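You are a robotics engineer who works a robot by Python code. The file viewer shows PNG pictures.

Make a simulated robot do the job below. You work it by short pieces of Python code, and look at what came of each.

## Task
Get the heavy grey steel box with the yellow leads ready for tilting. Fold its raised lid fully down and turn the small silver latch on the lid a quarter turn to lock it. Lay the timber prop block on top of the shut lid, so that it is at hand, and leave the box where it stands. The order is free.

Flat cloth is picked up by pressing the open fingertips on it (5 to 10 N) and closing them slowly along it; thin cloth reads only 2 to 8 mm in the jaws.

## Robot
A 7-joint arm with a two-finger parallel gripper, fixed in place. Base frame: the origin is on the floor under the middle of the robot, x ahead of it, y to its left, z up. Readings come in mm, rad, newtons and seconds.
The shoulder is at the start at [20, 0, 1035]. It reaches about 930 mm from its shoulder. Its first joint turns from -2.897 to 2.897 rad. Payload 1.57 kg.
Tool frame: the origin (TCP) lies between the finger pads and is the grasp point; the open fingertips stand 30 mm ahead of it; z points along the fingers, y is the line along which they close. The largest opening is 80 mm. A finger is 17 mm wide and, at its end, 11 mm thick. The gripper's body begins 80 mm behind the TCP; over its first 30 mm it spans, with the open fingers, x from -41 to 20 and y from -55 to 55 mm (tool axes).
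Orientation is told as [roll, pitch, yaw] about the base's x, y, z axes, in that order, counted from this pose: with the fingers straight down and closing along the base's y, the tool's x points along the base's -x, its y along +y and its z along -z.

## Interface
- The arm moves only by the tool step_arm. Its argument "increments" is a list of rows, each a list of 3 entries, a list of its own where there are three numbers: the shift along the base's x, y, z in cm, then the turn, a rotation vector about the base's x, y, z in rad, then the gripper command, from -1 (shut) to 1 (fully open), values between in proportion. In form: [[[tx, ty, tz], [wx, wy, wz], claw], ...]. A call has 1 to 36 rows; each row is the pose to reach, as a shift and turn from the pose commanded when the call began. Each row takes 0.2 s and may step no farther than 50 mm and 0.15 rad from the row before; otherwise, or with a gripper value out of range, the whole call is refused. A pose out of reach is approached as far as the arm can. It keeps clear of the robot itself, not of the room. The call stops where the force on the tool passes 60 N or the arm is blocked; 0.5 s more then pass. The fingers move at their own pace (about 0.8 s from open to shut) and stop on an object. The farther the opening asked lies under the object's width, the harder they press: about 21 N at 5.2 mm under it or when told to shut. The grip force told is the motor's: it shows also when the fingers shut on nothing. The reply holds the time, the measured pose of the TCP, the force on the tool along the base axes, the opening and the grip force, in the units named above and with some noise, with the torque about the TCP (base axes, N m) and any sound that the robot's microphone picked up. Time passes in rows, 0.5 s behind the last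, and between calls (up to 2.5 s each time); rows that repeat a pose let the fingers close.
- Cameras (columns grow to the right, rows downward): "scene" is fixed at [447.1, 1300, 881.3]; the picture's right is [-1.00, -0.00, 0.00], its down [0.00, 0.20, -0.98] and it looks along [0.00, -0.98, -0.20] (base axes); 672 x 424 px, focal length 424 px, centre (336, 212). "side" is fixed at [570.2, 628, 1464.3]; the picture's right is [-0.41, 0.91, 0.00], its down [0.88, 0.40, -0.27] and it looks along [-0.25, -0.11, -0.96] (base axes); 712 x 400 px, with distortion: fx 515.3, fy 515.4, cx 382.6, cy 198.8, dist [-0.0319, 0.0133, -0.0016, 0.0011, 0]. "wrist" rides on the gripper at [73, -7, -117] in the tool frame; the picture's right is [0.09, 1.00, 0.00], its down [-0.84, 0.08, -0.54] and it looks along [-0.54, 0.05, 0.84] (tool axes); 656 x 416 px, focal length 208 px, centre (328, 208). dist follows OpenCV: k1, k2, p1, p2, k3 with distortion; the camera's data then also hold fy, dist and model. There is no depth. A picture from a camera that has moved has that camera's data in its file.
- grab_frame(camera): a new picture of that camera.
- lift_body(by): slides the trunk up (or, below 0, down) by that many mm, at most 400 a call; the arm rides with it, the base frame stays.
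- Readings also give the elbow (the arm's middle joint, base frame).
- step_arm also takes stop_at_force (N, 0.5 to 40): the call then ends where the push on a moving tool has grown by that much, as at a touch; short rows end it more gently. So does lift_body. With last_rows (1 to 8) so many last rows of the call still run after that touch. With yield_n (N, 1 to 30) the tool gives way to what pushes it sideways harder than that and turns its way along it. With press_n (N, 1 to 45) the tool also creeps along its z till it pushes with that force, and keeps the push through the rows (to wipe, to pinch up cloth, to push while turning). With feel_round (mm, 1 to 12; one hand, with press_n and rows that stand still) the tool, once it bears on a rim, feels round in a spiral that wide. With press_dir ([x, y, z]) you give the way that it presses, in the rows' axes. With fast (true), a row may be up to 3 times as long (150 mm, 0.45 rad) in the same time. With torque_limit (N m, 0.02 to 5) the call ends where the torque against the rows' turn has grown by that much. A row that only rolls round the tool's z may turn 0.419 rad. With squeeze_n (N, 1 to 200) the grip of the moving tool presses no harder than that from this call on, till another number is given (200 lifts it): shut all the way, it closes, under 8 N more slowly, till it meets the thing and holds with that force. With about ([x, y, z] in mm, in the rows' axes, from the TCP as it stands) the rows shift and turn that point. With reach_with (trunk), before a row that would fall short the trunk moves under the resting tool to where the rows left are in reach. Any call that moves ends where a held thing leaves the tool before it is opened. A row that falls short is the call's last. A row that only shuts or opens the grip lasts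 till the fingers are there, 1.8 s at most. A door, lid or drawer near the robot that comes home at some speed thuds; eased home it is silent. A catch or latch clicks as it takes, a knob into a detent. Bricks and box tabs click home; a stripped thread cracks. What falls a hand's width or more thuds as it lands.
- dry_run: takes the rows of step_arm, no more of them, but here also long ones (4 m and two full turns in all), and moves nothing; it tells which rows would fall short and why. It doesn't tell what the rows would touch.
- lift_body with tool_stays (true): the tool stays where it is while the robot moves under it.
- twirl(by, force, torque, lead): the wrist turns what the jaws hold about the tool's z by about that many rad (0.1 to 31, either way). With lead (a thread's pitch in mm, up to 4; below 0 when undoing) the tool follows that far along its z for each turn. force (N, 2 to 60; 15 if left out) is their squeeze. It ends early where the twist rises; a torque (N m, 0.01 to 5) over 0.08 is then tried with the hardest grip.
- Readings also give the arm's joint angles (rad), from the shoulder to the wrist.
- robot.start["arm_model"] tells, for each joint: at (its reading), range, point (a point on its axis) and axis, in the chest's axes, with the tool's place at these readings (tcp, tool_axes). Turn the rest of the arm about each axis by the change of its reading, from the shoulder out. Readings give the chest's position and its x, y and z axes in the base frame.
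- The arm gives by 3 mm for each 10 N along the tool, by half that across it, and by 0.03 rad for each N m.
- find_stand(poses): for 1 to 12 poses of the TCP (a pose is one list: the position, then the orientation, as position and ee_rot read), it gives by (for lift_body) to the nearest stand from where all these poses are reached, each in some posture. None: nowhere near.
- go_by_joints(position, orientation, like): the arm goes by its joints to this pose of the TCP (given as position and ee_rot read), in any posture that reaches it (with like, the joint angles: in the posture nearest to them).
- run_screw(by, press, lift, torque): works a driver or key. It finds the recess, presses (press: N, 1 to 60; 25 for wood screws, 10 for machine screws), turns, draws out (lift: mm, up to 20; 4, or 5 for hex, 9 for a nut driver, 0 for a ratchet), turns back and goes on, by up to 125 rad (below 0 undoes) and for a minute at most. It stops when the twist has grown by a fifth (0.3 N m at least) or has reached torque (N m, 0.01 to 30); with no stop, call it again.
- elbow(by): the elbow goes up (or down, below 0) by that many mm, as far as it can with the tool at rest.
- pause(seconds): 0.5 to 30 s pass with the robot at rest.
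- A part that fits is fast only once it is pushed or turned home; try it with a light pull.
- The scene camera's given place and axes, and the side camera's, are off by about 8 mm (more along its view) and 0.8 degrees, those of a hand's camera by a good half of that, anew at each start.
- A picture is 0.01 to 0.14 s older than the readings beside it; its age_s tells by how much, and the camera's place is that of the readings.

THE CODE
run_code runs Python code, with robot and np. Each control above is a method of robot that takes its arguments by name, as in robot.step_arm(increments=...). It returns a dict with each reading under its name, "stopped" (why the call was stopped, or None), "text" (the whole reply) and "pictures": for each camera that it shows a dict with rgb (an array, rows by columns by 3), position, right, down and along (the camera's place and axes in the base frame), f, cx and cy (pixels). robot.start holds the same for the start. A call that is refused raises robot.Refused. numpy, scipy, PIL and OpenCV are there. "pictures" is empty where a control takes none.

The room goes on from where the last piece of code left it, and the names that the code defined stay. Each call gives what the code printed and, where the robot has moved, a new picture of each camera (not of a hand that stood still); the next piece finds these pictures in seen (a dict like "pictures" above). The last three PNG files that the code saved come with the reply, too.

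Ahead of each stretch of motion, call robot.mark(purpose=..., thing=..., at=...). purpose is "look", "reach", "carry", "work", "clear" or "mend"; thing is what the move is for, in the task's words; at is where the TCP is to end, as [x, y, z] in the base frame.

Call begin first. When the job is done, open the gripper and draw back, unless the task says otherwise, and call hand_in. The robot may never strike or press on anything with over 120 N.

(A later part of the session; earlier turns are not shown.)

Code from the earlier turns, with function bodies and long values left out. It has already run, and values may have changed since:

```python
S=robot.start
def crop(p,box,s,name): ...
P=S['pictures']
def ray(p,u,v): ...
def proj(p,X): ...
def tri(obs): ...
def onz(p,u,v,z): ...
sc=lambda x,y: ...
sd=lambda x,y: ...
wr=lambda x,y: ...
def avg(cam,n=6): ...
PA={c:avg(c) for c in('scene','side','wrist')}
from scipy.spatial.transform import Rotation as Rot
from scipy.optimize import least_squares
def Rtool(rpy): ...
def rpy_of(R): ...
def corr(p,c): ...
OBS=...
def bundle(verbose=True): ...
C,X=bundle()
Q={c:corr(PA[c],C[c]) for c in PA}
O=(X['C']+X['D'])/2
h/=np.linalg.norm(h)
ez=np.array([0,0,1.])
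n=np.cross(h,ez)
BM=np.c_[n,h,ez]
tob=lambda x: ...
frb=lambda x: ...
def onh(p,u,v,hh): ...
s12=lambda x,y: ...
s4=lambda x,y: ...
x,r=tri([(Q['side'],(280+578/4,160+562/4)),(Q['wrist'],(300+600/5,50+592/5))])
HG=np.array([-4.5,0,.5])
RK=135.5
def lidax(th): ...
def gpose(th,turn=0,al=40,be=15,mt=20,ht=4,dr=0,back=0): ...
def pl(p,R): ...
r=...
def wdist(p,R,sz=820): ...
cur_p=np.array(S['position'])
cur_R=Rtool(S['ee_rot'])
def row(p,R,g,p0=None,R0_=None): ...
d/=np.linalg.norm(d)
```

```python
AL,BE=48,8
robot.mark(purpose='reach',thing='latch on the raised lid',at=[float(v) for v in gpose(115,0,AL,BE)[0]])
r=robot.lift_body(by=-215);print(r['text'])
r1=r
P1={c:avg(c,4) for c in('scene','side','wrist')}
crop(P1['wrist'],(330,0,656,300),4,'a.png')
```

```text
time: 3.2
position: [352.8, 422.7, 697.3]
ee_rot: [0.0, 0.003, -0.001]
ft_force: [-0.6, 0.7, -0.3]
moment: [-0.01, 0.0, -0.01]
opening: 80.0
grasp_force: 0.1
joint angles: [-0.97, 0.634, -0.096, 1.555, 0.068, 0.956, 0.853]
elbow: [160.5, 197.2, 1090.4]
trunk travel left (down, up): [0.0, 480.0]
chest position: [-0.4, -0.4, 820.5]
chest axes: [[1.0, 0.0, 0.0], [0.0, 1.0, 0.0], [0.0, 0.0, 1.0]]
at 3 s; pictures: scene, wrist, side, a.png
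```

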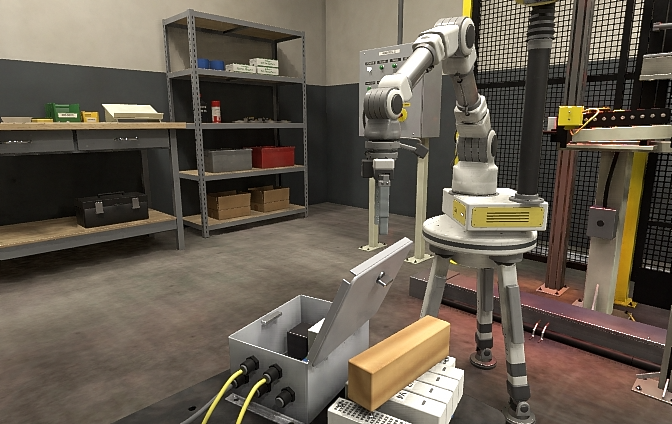

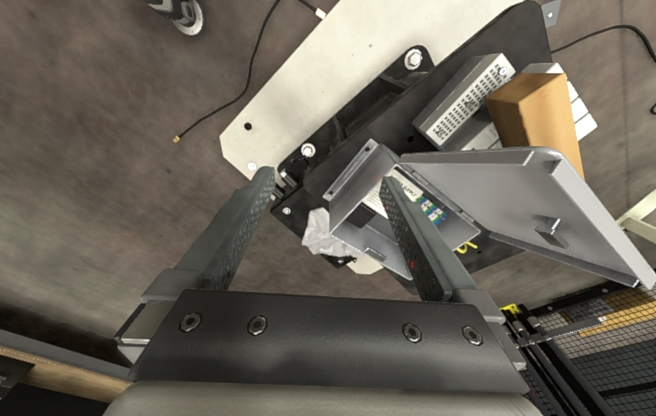

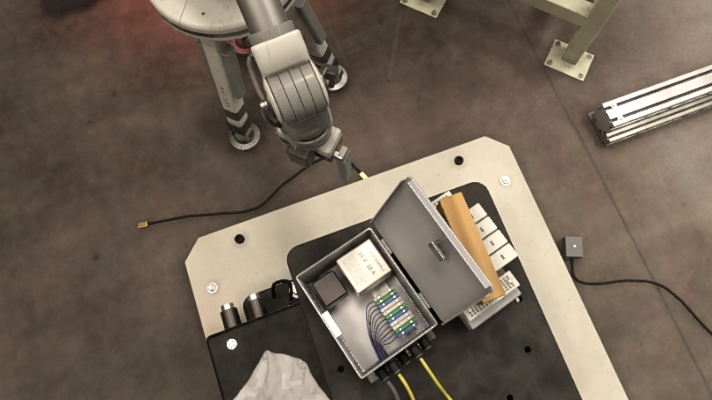

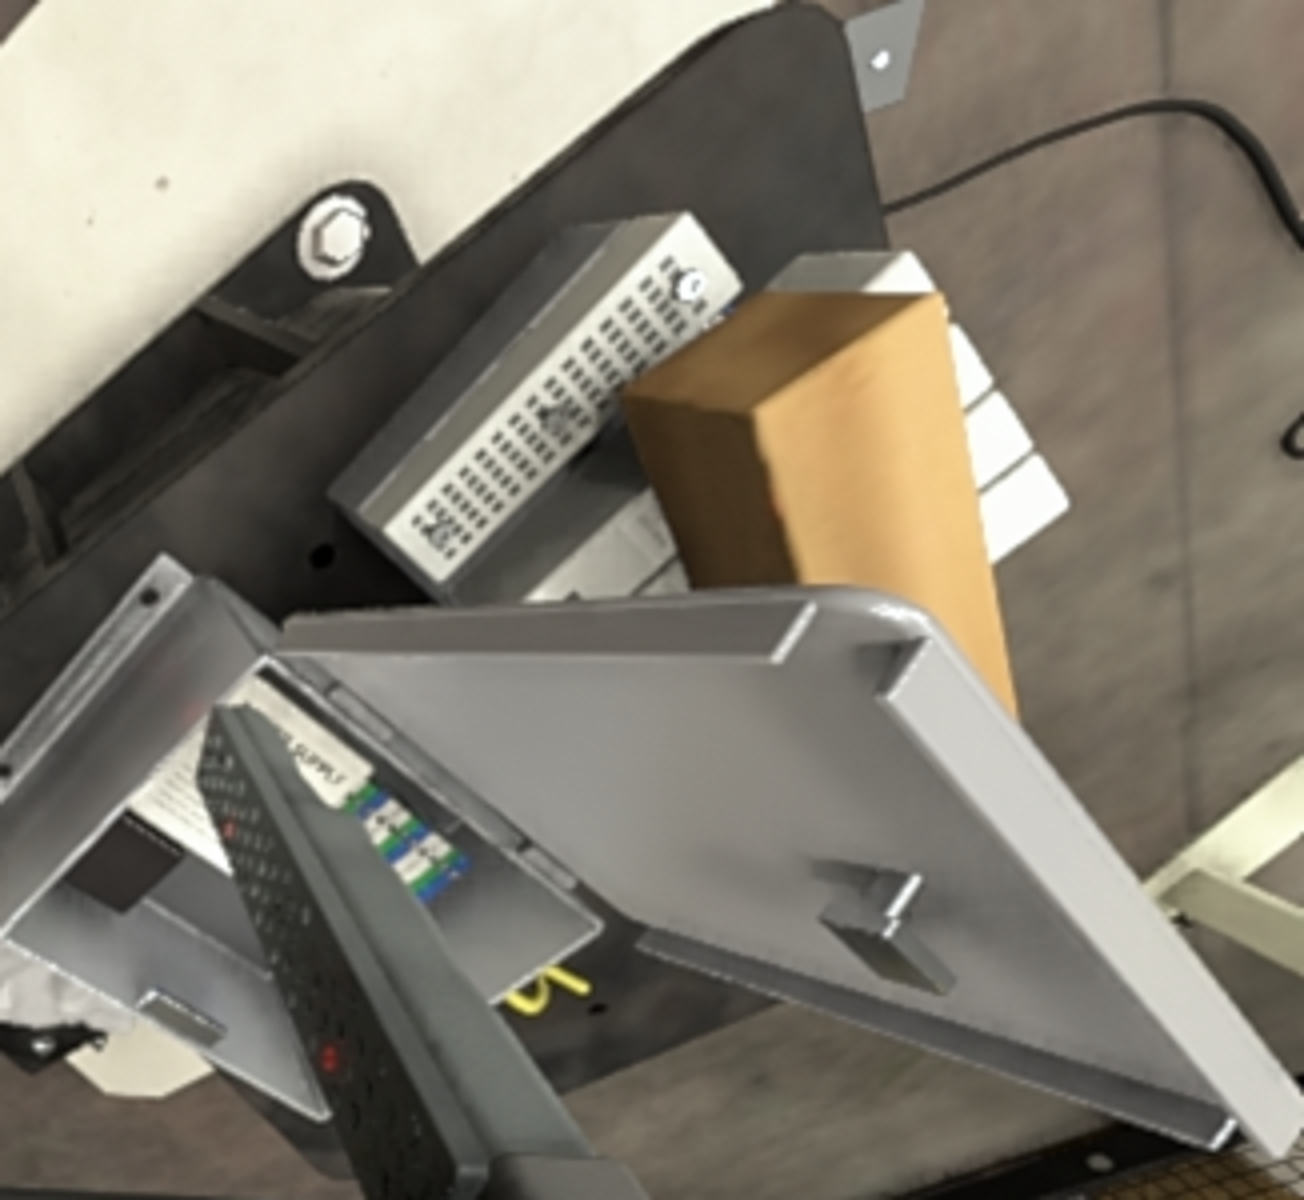

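```python
w1=lambda x,y:np.array([330+x/4,y/4])
for k,xy in {'A':(-2,940),'B':(322,1120),'C':(603,927),'D':(268,655),'lidF_far':(888,699),'lidF_near':(1284,1156),'blk_far_in':(754,409),'blk_far_out':(944,294),'v1':(908,251),'v4':(1071,506)}.items():
    OBS.append(('wrist',P1['wrist'],k,w1(*xy),.6))
for k,a,b in[('sfl_near',w1(1214,1145),s12(95,593))]:
    OBS+=[('wrist',P1['wrist'],k,a,.7),('scene',P['scene'],k,np.array(b),.6)]
C,X=bundle()
def reframe():
    global O,h,n,BM
    O=(X['C']+X['D'])/2
    h=X['C']-X['D']+X['B']-X['A'];h[2]=0;h/=np.linalg.norm(h);n=np.cross(h,ez);BM=np.c_[n,h,ez]
    print(O.round(1),np.degrees(np.arctan2(h[1],h[0])))
reframe()
AM=S['arm_model'];ax=np.array(AM['axis']);pt=np.array(AM['point']);q0=np.array(AM['at']);rng=np.array(AM['range'])
def fk(q,cz=820):
    Rr=np.eye(3);t=np.zeros(3);J=[]
    for i in range(7):
        J.append(Rr@pt[i]+t)
        Ri=Rot.from_rotvec(ax[i]/np.linalg.norm(ax[i])*(q[i]-q0[i])).as_matrix()
        t=t+Rr@(pt[i]-Ri@pt[i]);Rr=Rr@Ri
    c=np.array([0,0,cz])
    return Rr@np.array(AM['tcp'])+t+c,Rr@np.array(AM['tool_axes']).T,np.array(J)+c
def ik(p,R,qs):
    def f(q):
        a,b,_=fk(q);return np.r_[(a-p),300*Rot.from_matrix(b@R.T).as_rotvec(),3*(q-qs)]
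    s=least_squares(f,np.clip(qs,rng[:,0]+1e-3,rng[:,1]-1e-3),bounds=(rng[:,0],rng[:,1]));return s.x,np.linalg.norm(s.fun[:6])
def boxpts(x0,x1,y0,y1,z0,z1,s=6):
    g=np.meshgrid(*[np.linspace(a,b,max(2,int((b-a)/s)+1)) for a,b in((x0,x1),(y0,y1),(z0,z1))]);return np.c_[[v.ravel() for v in g]].T
def hand(op):
    o=op/2;a=np.linspace(0,6.28,30)
    return {'fing':np.vstack([boxpts(-9,9,o,o+11,0,30,3),boxpts(-9,9,-o-11,-o,0,30,3),boxpts(-10,10,o,o+15,-95,0),boxpts(-10,10,-o-15,-o,-95,0)]),
     'body':np.vstack([boxpts(-20,20,-45,45,-120,-80),boxpts(-41,-20,-16,16,-115,-78)]+[np.c_[42*np.cos(a),42*np.sin(a),a*0+z] for z in range(-200,-115,10)]+[np.c_[55*np.cos(a),55*np.sin(a),a*0+z] for z in range(-270,-190,10)]),
     'cam':boxpts(60,98,-30,16,-145,-108)}
def dbox(Pts,c,M,hs):
    q=np.abs((Pts-c)@M)-hs;return (np.linalg.norm(np.maximum(q,0),axis=1)+np.minimum(q.max(1),0)).min()
bl=X['blk_near_out']-X['blk_far_out'];BL=np.linalg.norm(bl);bl[2]=0;bl/=np.linalg.norm(bl);bw=np.cross(bl,ez)
BW=(X['blk_far_in']-X['blk_far_out'])@bw
bc=(X['blk_near_out']+X['blk_far_out'])/2+bw*BW/2
print('block',bc,BL,BW,np.degrees(np.arctan2(bl[1],bl[0])))
def clear(p,R,op,th):
    u,m=lidax(th)
    ob={'blk':(bc-ez*30,np.c_[bw,bl,ez],np.array([BW/2,BL/2,30])),'lid':(frb(HG)+u*88-m*2,np.c_[u,h,m],np.array([88,113,9])),'box':(frb([82,0,-60]),BM,np.array([83,108,60])),'valv':(frb([-135,30,-70]),BM,np.array([75,125,50]))}
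    return {k+'/'+j:round(d) for k,v in hand(op).items() for j,o in ob.items() if (d:=dbox(p+v@R.T,*o))<45}
for al,be in[(48,8),(50,5),(45,10),(55,5),(55,0)]:
    p,R=gpose(115,0,al,be);print(al,be,clear(p,R,30,115),round(wdist(p,R)))
from scipy.interpolate import CubicSpline
def slerp(Ra,Rb,t): return Rot.from_rotvec(Rot.from_matrix(Rb@Ra.T).as_rotvec()*t).as_matrix()@Ra
def bez(Ps,t):
    Ps=[np.array(p,float) for p in Ps]
    while len(Ps)>1: Ps=[a*(1-t)+b*t for a,b in zip(Ps,Ps[1:])]
    return Ps[0]
sm=lambda t:(lambda s:s*s*(3-2*s))(np.clip(t,0,1))
cur_p=np.array(r1['position']);cur_R=Rtool([0,0,0])
pg,Rg=gpose(115,0,AL,BE,back=45,dr=6)
N=24;path=[]
for i in range(1,N+1):
    t=sm(i/N);path.append((bez([cur_p,frb([-90,-215,160]),pg-Rg[:,2]*70+ez*25,pg],t),slerp(cur_R,Rg,t),1-1.25*sm(i/N*1.3)))
q=np.array(r1['joint angles'])
for p,R,g in path[1::2]:
    q,e=ik(p,R,q);print(tob(p).round(),q.round(2),round(e,1),fk(q)[2][3].round(),clear(p,R,40*(g+1),115))
arc=[(*gpose(th,0,AL,BE),-1) for th in np.linspace(115,0,9)]
for (p,R,g),th in zip(arc,np.linspace(115,0,9)):
    q,e=ik(p,R,q);print(tob(p).round(),q.round(2),round(e,1),fk(q)[2][3].round(),clear(p,R,6,th))
print(robot.dry_run(increments=[row(*a) for a in path+arc])['text'])
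```

```text
scene [ 0.6 -1.7  5.3] [-0.13 -0.05  0.45]
side [ 9.5 -4.8 -1.9] [-0.16 -0.29 -0.02]
wrist [1.8 0.8 2.2] [-0.51 -0.45 -0.1 ]
A [524.5 439.3 527.9]
B [633.1 621.9 527.8]
C [492.3 705.2 527.4]
D [383.6 522.8 527.7]
blk_far_in [291.2 619.9 563.9]
blk_far_out [262.  650.6 564.5]
blk_near_out [400.9 791.  563.5]
lidF_far [324.1 564.9 687.8]
lidF_near [427.8 739.5 686.9]
sfl_near [437.9 745.1 676.4]
v1 [248.1 690.  503.5]
v4 [312.3 798.3 502. ]
rms 0.6959121485530156 [('side', array([352.7, 473.6, 881.9]), array([ 2.5, -1.5]))]
[438.  614.  527.5] 59.21896804317374
block [346.52342465 705.95311993 564.00736991] 197.48973238519625 42.343034070847814 45.311365793116174
48 8 {'fing/blk': 27, 'fing/lid': 3, 'body/blk': 10} 632
50 5 {'fing/blk': 25, 'fing/lid': 4, 'body/blk': 7} 626
45 10 {'fing/blk': 28, 'fing/lid': 2, 'body/blk': 11} 642
55 5 {'fing/blk': 28, 'fing/lid': 3, 'body/blk': 12} 607
55 0 {'fing/blk': 24, 'fing/lid': 6, 'body/blk': 8} 610
[  18. -208.  169.] [-1.01  0.63 -0.11  1.55  0.03  0.96  0.87] 0.0 [ 152.  202. 1090.] {}
[  -0. -208.  167.] [-1.11  0.65 -0.15  1.55 -0.08  0.97  0.93] 0.0 [ 132.  216. 1087.] {}
[ -27. -203.  163.] [-1.26  0.69 -0.2   1.53 -0.23  1.    1.01] 0.0 [ 104.  240. 1077.] {}
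[ -57. -193.  157.] [-1.42  0.77 -0.25  1.47 -0.39  1.07  1.06] 0.0 [  70.  270. 1055.] {'fing/lid': 45}
[ -87. -175.  148.] [-1.56  0.9  -0.3   1.37 -0.55  1.15  1.06] 0.0 [  34.  302. 1019.] {'fing/lid': 42}
[-113. -152.  138.] [-1.66  1.05 -0.36  1.25 -0.71  1.23  1.01] 0.0 [  2. 328. 972.] {'fing/lid': 33}
[-131. -126.  128.] [-1.73  1.19 -0.42  1.15 -0.86  1.26  0.94] 0.0 [-23. 344. 923.] {'fing/lid': 12}
[-141. -101.  120.] [-1.78  1.31 -0.49  1.11 -1.01  1.25  0.87] 0.0 [-38. 351. 882.] {'fing/lid': 25}
[-142.  -80.  113.] [-1.81  1.4  -0.56  1.11 -1.16  1.19  0.85] 0.0 [-47. 354. 851.] {'fing/lid': 32}
[-138.  -64.  109.] [-1.83  1.46 -0.63  1.15 -1.3   1.13  0.87] 0.0 [-53. 354. 831.] {'fing/blk': 40, 'fing/lid': 34}
[-133.  -55.  106.] [-1.84  1.5  -0.68  1.19 -1.4   1.09  0.9 ] 0.0 [-55. 354. 818.] {'fing/blk': 34, 'fing/lid': 33}
[-130.  -52.  106.] [-1.84  1.52 -0.71  1.2  -1.43  1.07  0.92] 0.0 [-56. 353. 813.] {'fing/blk': 32, 'fing/lid': 33, 'body/blk': 42}
[-99. -18. 109.] [-1.75  1.55 -0.73  1.1  -1.46  1.03  0.89] 0.0 [-21. 359. 803.] {'fing/blk': 38, 'fing/lid': 4, 'body/blk': 10}
[-69. -18. 129.] [-1.74  1.39 -0.72  1.25 -1.48  0.86  1.06] 0.0 [-18. 358. 858.] {'fing/lid': 4, 'body/blk': 44}
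[-35. -18. 141.] [-1.7   1.26 -0.71  1.37 -1.53  0.67  1.23] 0.0 [ -3. 351. 904.] {'fing/lid': 4}
[  1. -18. 144.] [-1.63  1.16 -0.71  1.45 -1.63  0.47  1.44] 0.0 [ 22. 341. 941.] {'fing/lid': 4}
[ 36. -18. 139.] [-1.47  1.05 -0.59  1.5  -1.9   0.33  1.72] 0.1 [ 71. 322. 976.] {'fing/lid': 4}
[ 69. -18. 124.] [-1.18  0.95 -0.3   1.5  -2.22  0.28  1.94] 0.1 [ 147.  285. 1003.] {'fing/lid': 4}
[ 98. -18. 102.] [-0.84  0.95  0.05  1.47 -2.45  0.22  2.05] 0.1 [ 226.  234. 1002.] {'fing/lid': 4}
[120. -18.  73.] [-0.55  1.05  0.36  1.4  -2.57  0.12  2.06] 0.1 [294. 181. 972.] {'fing/lid': 4}
[134. -18.  40.] [-0.36  1.21  0.57  1.3  -2.6  -0.02  2.02] 0.0 [338. 139. 922.] {'fing/lid': 4, 'fing/box': 12}
every row is in reach
at 3 s; pictures: scene, wrist, side
```

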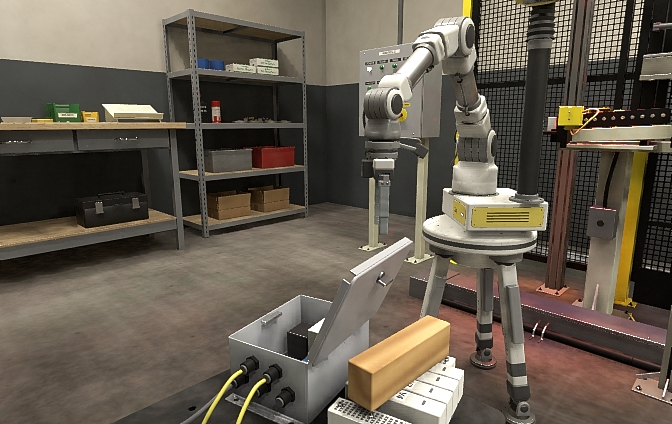

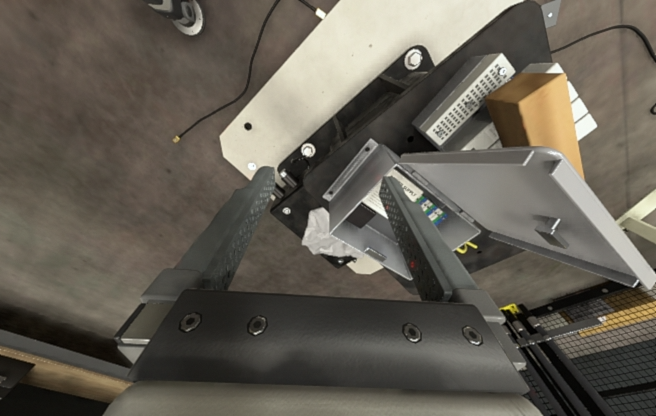

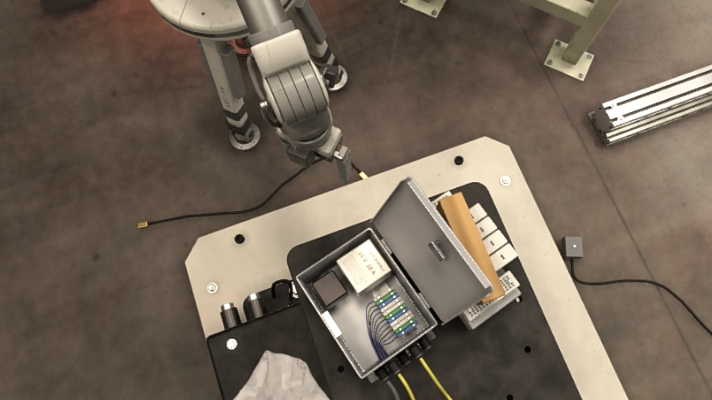

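```python
N=22;path=[]
for i in range(1,N+1):
    t=sm(i/N);path.append((bez([cur_p,frb([-110,-235,160]),pg-Rg[:,2]*75-n*20+ez*25,pg],t),slerp(cur_R,Rg,t),1-1.3*sm(i/N*1.3)))
mc=min(min(clear(p,R,40*(g+1),115).values(),default=99) for p,R,g in path);print(mc)
rows=[row(*a) for a in path]
print(np.abs(np.diff([np.linalg.norm(a[1]) for a in rows])).max())
assert mc>20
r=robot.step_arm(increments=rows);print(r['text']);r2=r
cur_p,cur_R=path[-1][:2];print(cur_p,rpy_of(cur_R))
P2={c:avg(c,5) for c in('scene','side','wrist')}
crop(P2['wrist'],(200,60,460,260),5,'a.png')
crop(P2['scene'],(360,240,480,330),10,'b.png')
```

```text
29
0.17061938395310183
Traceback (most recent call last):
  File "code10", line 9, in <module>
    r=robot.step_arm(increments=rows);print(r['text']);r2=r
Refused: row 8 steps farther than a row can; nothing moved
at 3 s; pictures: scene, wrist, side
```

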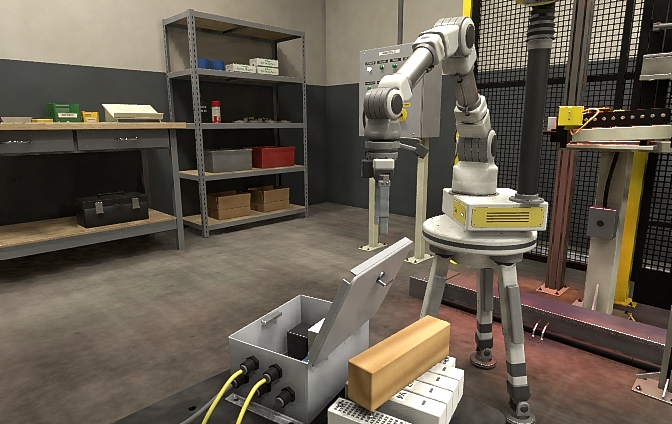

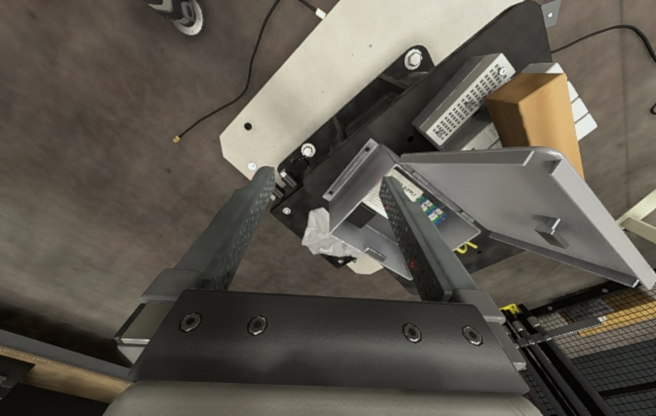

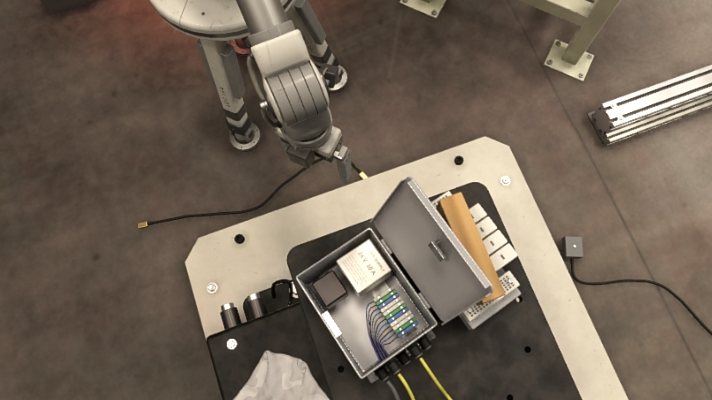

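```python
N=28;path=[]
for i in range(1,N+1):
    t=sm(i/N);path.append((bez([cur_p,frb([-110,-235,160]),pg-Rg[:,2]*75-n*20+ez*25,pg],t),slerp(cur_R,Rg,t),1-1.3*sm(i/N*1.3)))
rows=[row(*a) for a in path]
r=robot.step_arm(increments=rows);print(r['text']);r2=r
cur_p,cur_R=path[-1][:2];print(cur_p,rpy_of(cur_R))
P2={c:avg(c,5) for c in('scene','side','wrist')}
crop(P2['wrist'],(200,60,460,260),5,'a.png')
crop(P2['scene'],(360,240,480,330),10,'b.png')
```

```text
time: 9.1
position: [298.8, 637.7, 633.5]
ee_rot: [-1.773, 0.217, 1.845]
ft_force: [-1.3, -0.1, 0.1]
moment: [-0.02, 0.03, -0.02]
opening: 27.2
grasp_force: 0.2
joint angles: [-1.766, 1.461, -0.553, 1.203, -1.576, 1.176, 0.923]
elbow: [-33.6, 358.0, 826.9]
joints allow a turn about the tool's z of: [2.094, -3.84]
trunk travel left (down, up): [0.0, 480.0]
chest position: [-0.4, -0.6, 818.6]
chest axes: [[1.0, 0.0, 0.0], [0.0, 1.0, 0.0], [0.0, 0.0, 1.0]]
[299.45128994 636.28680409 633.15446748] [-1.77258584  0.21902141  1.84906246]
at 9 s; pictures: scene, wrist, side, a.png, b.png
```

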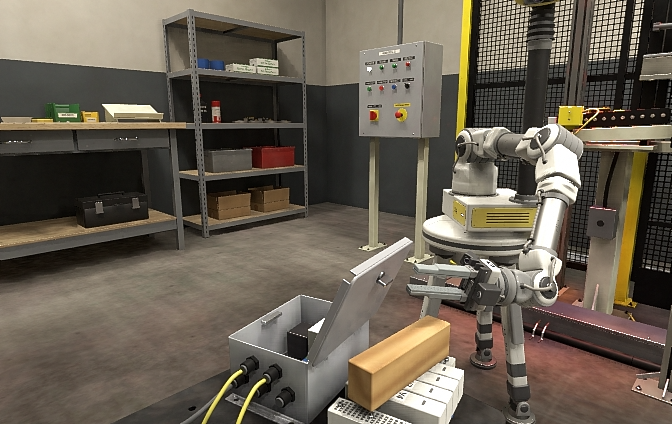

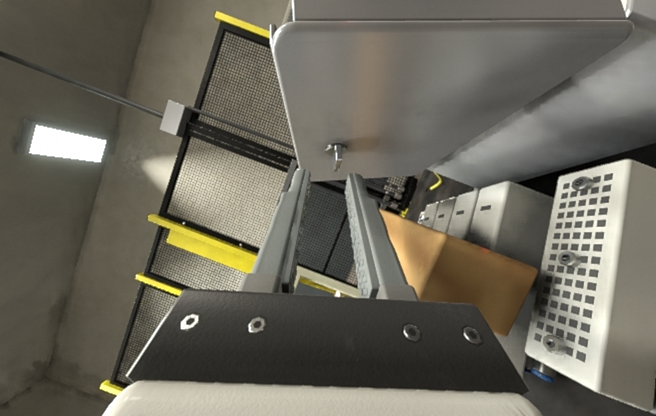

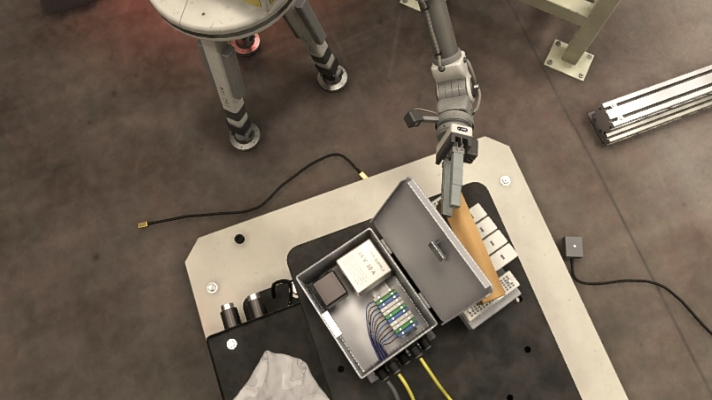

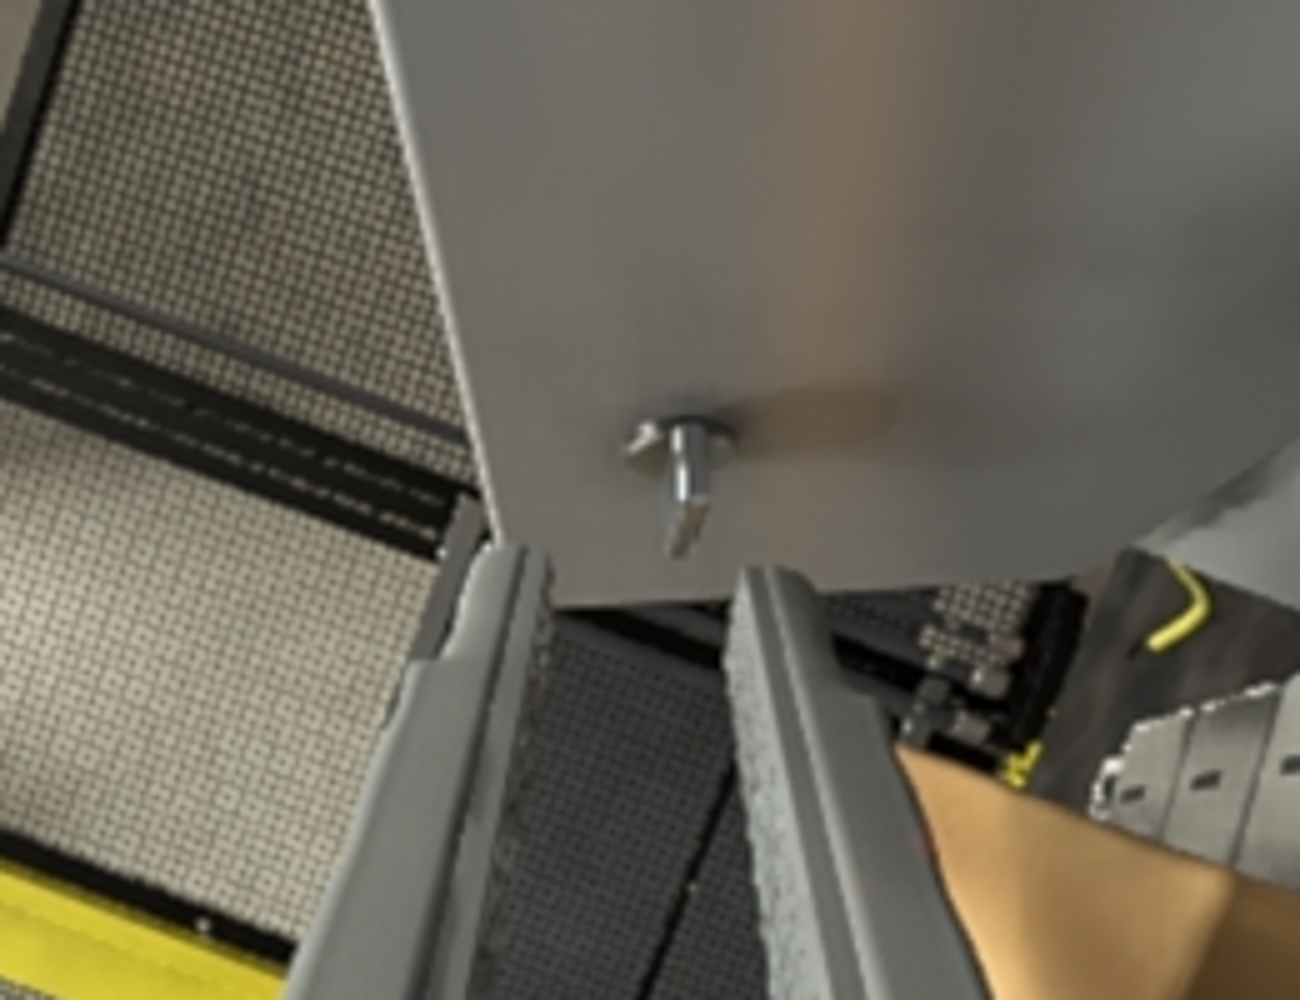

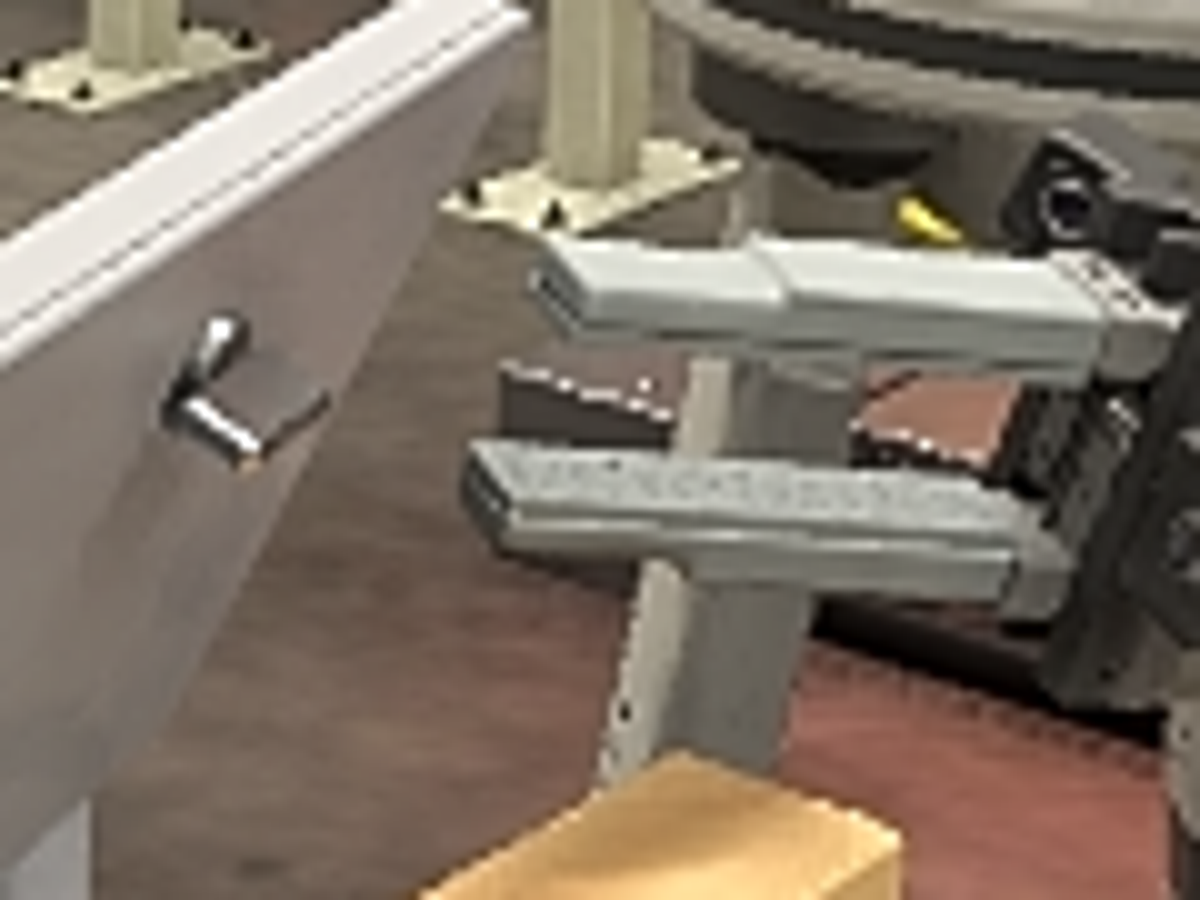

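```python
crop(P2['wrist'],(400,140,656,400),5,'a.png')
crop(P2['side'],(400,100,500,230),8,'b.png')
crop(P2['wrist'],(250,0,656,120),3,'c.png')
```

```text
at 9 s; pictures: a.png, b.png, c.png
```

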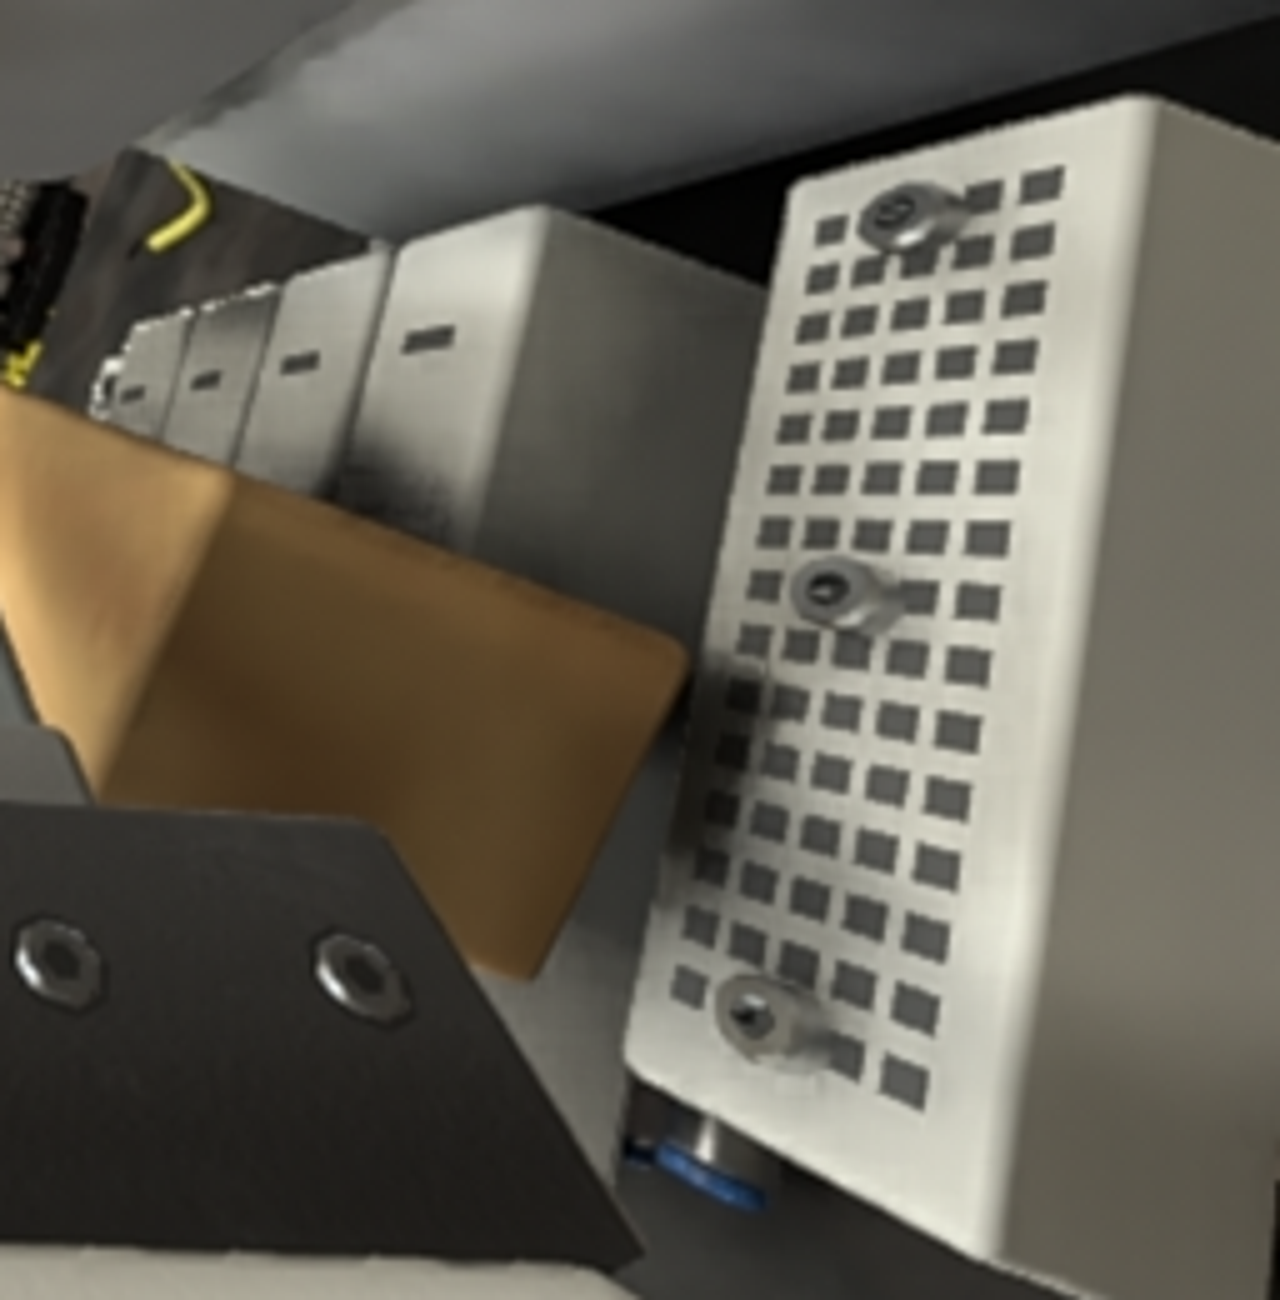

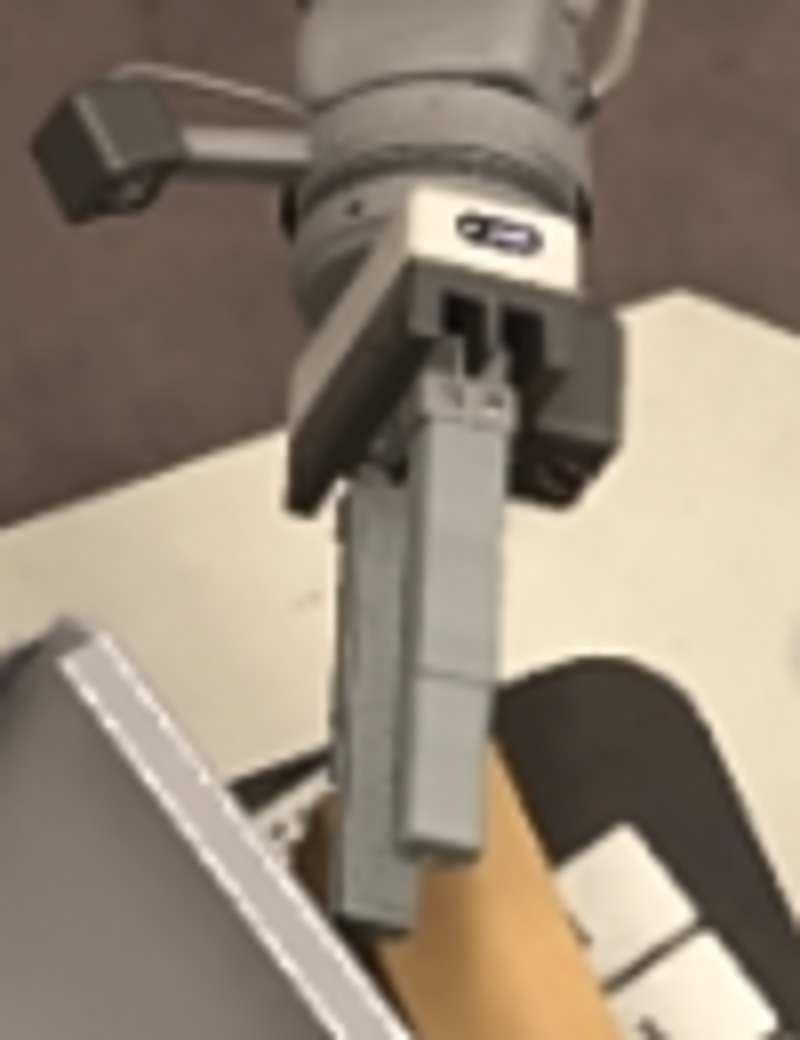

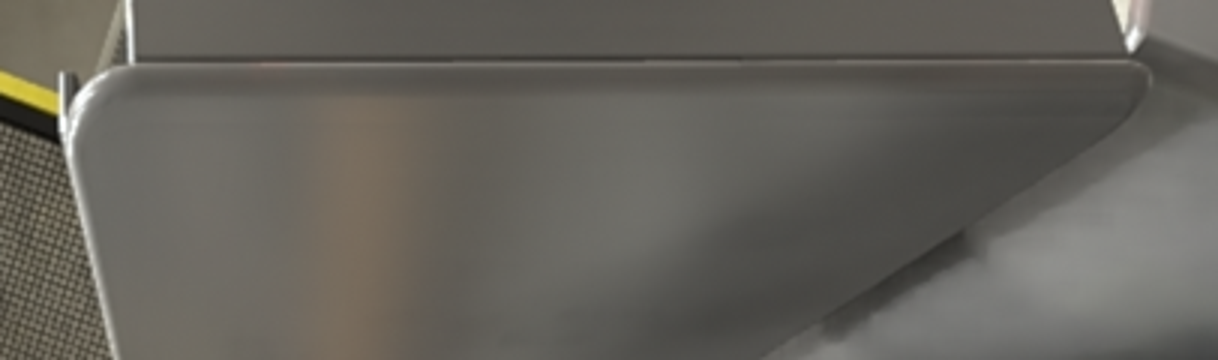

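```python
wa=lambda x,y:np.array([400+x/5,140+y/5]);wc=lambda x,y:np.array([250+x/3,y/3]);ww=lambda x,y:np.array([200+x/5,60+y/5])
s10=lambda x,y:np.array([360+x/10,240+y/10]);d8=lambda x,y:np.array([400+x/8,100+y/8])
W2=P2['wrist'];W1=P1['wrist']
p2=np.array(r2['position']);R2=Rtool(r2['ee_rot']);tp=lambda *v:p2+R2@np.array(v)
NOBS=len(OBS)
OBS+=[('wrist',W2,'blk_far_in',wa(229,468),1),('wrist',W2,'lidF_far',wc(61,73),.8),('wrist',W2,'D',wc(1136,52),1),
 ('wrist',W2,'blk_far_in_b',wa(696,650),1),('wrist',W1,'blk_far_in_b',w1(620,398),.7),
 ('wrist',W2,'blk_far_out_b',wa(532,984),1),('wrist',W1,'blk_far_out_b',w1(752,292),.8),
 ('wrist',W2,'blk_near_in',ww(897,742),.8),('scene',P['scene'],'blk_near_in',np.array(s4(595,563)),.6),
 ('wrist',W2,'e1',wa(1148,92),1.2),('wrist',W1,'e1',w1(381,531),.7),
 ('wrist',W2,'e2',wa(995,1264),1.2),('wrist',W1,'e2',w1(688,211),.7),('wrist',P['wrist'],'e2',np.array(wr(652,54))+.5,.6),
 ('wrist',W2,'b3',wa(748,1015),1),('wrist',W1,'b3',w1(693,286),.6),
 ('wrist',W2,'wingA',ww(691,499),.6),('scene',P['scene'],'wingA',s10(328,396),.6),
 ('wrist',W2,'wingB',ww(677,557),.6),('scene',P['scene'],'wingB',s10(252,458),.6),
 ('scene',P2['scene'],tp(0,13.6,30),s10(492,476),.5),('scene',P2['scene'],tp(0,-19,30),s10(558,288),.5),
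 ('side',P2['side'],tp(0,13.6,30),d8(374,921),.5),('side',P2['side'],tp(0,-24.6,30),d8(443,843),.5),
 ('wrist',W2,tp(8.5,0,30),ww(642,558),1.5)]
C,X=bundle();reframe()
for k in X: print(k,tob(X[k]).round(1))
Q2={c:corr(P2[c],C[c]) for c in P2};Q={c:corr(PA[c],C[c]) for c in PA};Q1=corr(W1,C['wrist'])
print(proj(Q2['wrist'],tp(8.5,0,30)),ww(642,558))
d8b=lambda x,y:(360+x/8,210+y/8)
for a,b,c in[((178,237),(335,690),(180,292)),((247,343),(385,733),(250,345)),((480,665),(528,848),(455,520)),((550,785),(570,884),(515,572))]:
    x,rr=tri([(Q['side'],d8b(*a)),(Q1,w1(*b)),(Q['wrist'],(360+c[0]/8,100+c[1]/8))]);print('hinge',tob(x).round(1),rr)
```

```text
scene [ 0.  -0.9  3.9] [-0.08 -0.07  0.37]
side [10.5 -3.4 -2.9] [-0.13 -0.31 -0.  ]
wrist [2.1 1.2 3. ] [-0.5  -0.4  -0.09]
A [525.1 439.9 527.1]
B [633.9 622.7 527.2]
C [492.9 706.1 526.7]
D [384.  523.5 526.8]
b3 [262.4 639.3 491.3]
blk_far_in [291.8 620.  563.9]
blk_far_in_b [294.4 622.1 503.8]
blk_far_out [262.5 651.3 564.2]
blk_far_out_b [263.1 652.1 503.7]
blk_near_in [431.1 757.5 560.7]
blk_near_out [401.5 792.  563.3]
e1 [346.6 568.4 487.5]
e2 [243.2 630.  486.1]
lidF_far [324.6 565.  687.9]
lidF_near [428.5 740.5 686.5]
sfl_near [438.6 745.9 676.1]
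v1 [248.5 690.7 503.3]
v4 [312.8 799.1 501.7]
wingA [357.3 647.6 638.8]
wingB [372.5 673.6 638.4]
rms 0.7399029708441319 [('side', 'blk_far_in', array([-2.4, -1. ])), ('side', array([352.7, 473.6, 881.9]), array([ 2.1, -2.1])), ('wrist', 'blk_far_out_b', array([2.5, 0.4])), ('scene', array([330.14556343, 644.88490607, 626.37309479]), array([-0.1, -2.8]))]
[438.5 614.8 526.8] 59.21870087303348
A [ 164.  -105.9    0.3]
B [163.9 106.8   0.4]
C [  0.  106.3  -0. ]
D [  -0.  -106.3    0. ]
b3 [-163.8  -69.1  -35.4]
blk_far_in [-128.7  -70.6   37.2]
blk_far_in_b [-127.5  -67.5  -23. ]
blk_far_out [-169.8  -58.7   37.4]
blk_far_out_b [-169.8  -57.7  -23. ]
blk_near_in [-79.3 118.8  33.9]
blk_near_out [-122.5  133.3   36.5]
e1 [-55.2 -86.9 -39.2]
e2 [-175.5  -86.8  -40.7]
lidF_far [ -72.4 -101.1  161.1]
lidF_near [-72.9 102.9 159.8]
sfl_near [-67.  112.8 149.3]
v1 [-202.   -32.   -23.4]
v4 [-202.3   94.1  -25. ]
wingA [-86.5 -13.4 112. ]
wingB [-86.8  16.8 111.6]
[[328.96951618 170.8727232 ]] [328.4 171.6]
hinge [ -5.  -74.3  -0.9] [array([-0.2,  0.3]), array([0.6, 0.4]), array([-0.2, -0.5])]
hinge [ -4.8 -45.1  -2.4] [array([0., 0.]), array([ 0.6, -0.2]), array([-0.4,  0.1])]
hinge [-4.8 45.7 -1.2] [array([-0.3,  0.4]), array([1. , 0.3]), array([-0.4, -0.4])]
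hinge [-3.5 76.3 -2. ] [array([ 0.3, -0. ]), array([0.3, 0.2]), array([-0.4, -0. ])]
at 9 s; pictures: none, as the robot has not moved
```

```python
for pic,a,b,hh in[(Q2['wrist'],wc(130,63),wc(1128,58),-112),(Q1,w1(275,654),w1(778,658),-111),(Q1,w1(640,945),w1(1214,1145),111)]:
    A_,B_=onh(pic,*a,hh),onh(pic,*b,hh);d=B_-A_;print(A_.round(1),B_.round(1),np.degrees(np.arctan2(d[2],d[0]))%180)
HG=np.array([-4.5,0.8,-1.2])
def lidc(x,th=115):
    u,m=lidax(th);d=np.array(x)-frb(HG);return np.array([d@u,d@h,d@m])
for k in('wingA','wingB','lidF_far','lidF_near','sfl_near'): print(k,lidc(X[k]).round(1))
print('root',lidc(frb(onh(Q2['wrist'],*ww(688,424),-14))).round(1),'disc',lidc(frb(onh(Q2['wrist'],*ww(622,457),1))).round(1),lidc(frb(onh(Q2['wrist'],*ww(737,440),1))).round(1))
print('lid underside',lidc(frb(onh(Q2['wrist'],*wc(130,63),-112))).round(1),'outer',lidc(frb(onh(Q2['wrist'],*ww(640,603),110))).round(1))
print('tip now',lidc(tp(0,0,30)).round(1))
```

```text
[ -77.9 -112.   146.1] [ -13.1 -112.     8.4] 115.1948976216921
[  -3.3 -111.    13.3] [ -68.3 -111.   150. ] 115.42538398119095
[ -3.5 111.   13.6] [-67.2 111.  149.7] 115.07009254848612
wingA [137.3 -14.2  26.5]
wingB [137.1  16.   26.9]
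lidF_far [ 175.8 -101.9   -7.1]
lidF_near [174.8 102.1  -6.1]
sfl_near [162.8 112.   -7. ]
root [136.8 -14.8  13. ] disc [147.9   0.2  12. ] [125.6   0.2   9.5]
lid underside [ 164.5 -112.8    4.2] outer [138.2 109.2   9.7]
tip now [148.8 -30.4  49.7]
at 9 s; pictures: none, as the robot has not moved
```

```python
HG=np.array([-5.1,1.5,-1.5]);TH0=115.1
wg=lidc((X['wingA']+X['wingB'])/2,TH0);print(wg);RK=wg[0];MT=wg[2]-5.2;HT=wg[1]+6.5
G=lambda th,turn=0,**k:gpose(th,turn,**{**dict(al=AL,be=BE,mt=MT,ht=HT),**k})
pt_,Rt_=G(TH0);print(clear(pt_,Rt_,24,TH0))
cur_p=np.array(r2['position'])
def go(path,**k):
    global cur_p,cur_R,last
    r=robot.step_arm(increments=[row(*a) for a in path],**k);last=r
    if r['stopped']: cur_p,cur_R=np.array(r['position']),Rtool(r['ee_rot'])
    else: cur_p,cur_R=path[-1][:2]
    print(r['text']);print('stopped',r['stopped'],'| aim',path[-1][0].round(1),rpy_of(path[-1][1]).round(3));return r
robot.mark(purpose='reach',thing='latch on the raised lid',at=[float(v) for v in pt_])
N=7
r3=go([(bez([cur_p,pt_-Rt_[:,2]*20,pt_],sm(i/N)),slerp(cur_R,Rt_,i/N),-.3-.15*min(1,i/3)) for i in range(1,N+1)],stop_at_force=5)
P3={c:avg(c,4) for c in('scene','side','wrist')}
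crop(P3['wrist'],(270,120,400,220),9,'a.png')
crop(P3['scene'],(360,240,480,330),10,'b.png')
```

```text
[137.23379895   0.19886682  25.80142017]
{'fing/blk': 27, 'fing/lid': 4, 'body/blk': 7}
time: 11.7
position: [343.5, 652.6, 633.6]
ee_rot: [-1.771, 0.219, 1.845]
ft_force: [0.5, -0.1, -0.2]
moment: [0.01, 0.01, 0.01]
opening: 20.7
grasp_force: 0.1
joint angles: [-1.669, 1.508, -0.574, 1.066, -1.595, 1.122, 0.874]
elbow: [1.6, 363.3, 814.2]
joints allow a turn about the tool's z of: [2.094, -3.84]
trunk travel left (down, up): [0.0, 480.0]
chest position: [-0.4, -0.6, 818.6]
chest axes: [[1.0, 0.0, 0.0], [0.0, 1.0, 0.0], [0.0, 0.0, 1.0]]
stopped None | aim [344.4 654.4 634.9] [-1.774  0.22   1.849]
at 12 s; pictures: scene, wrist, side, a.png, b.png
```

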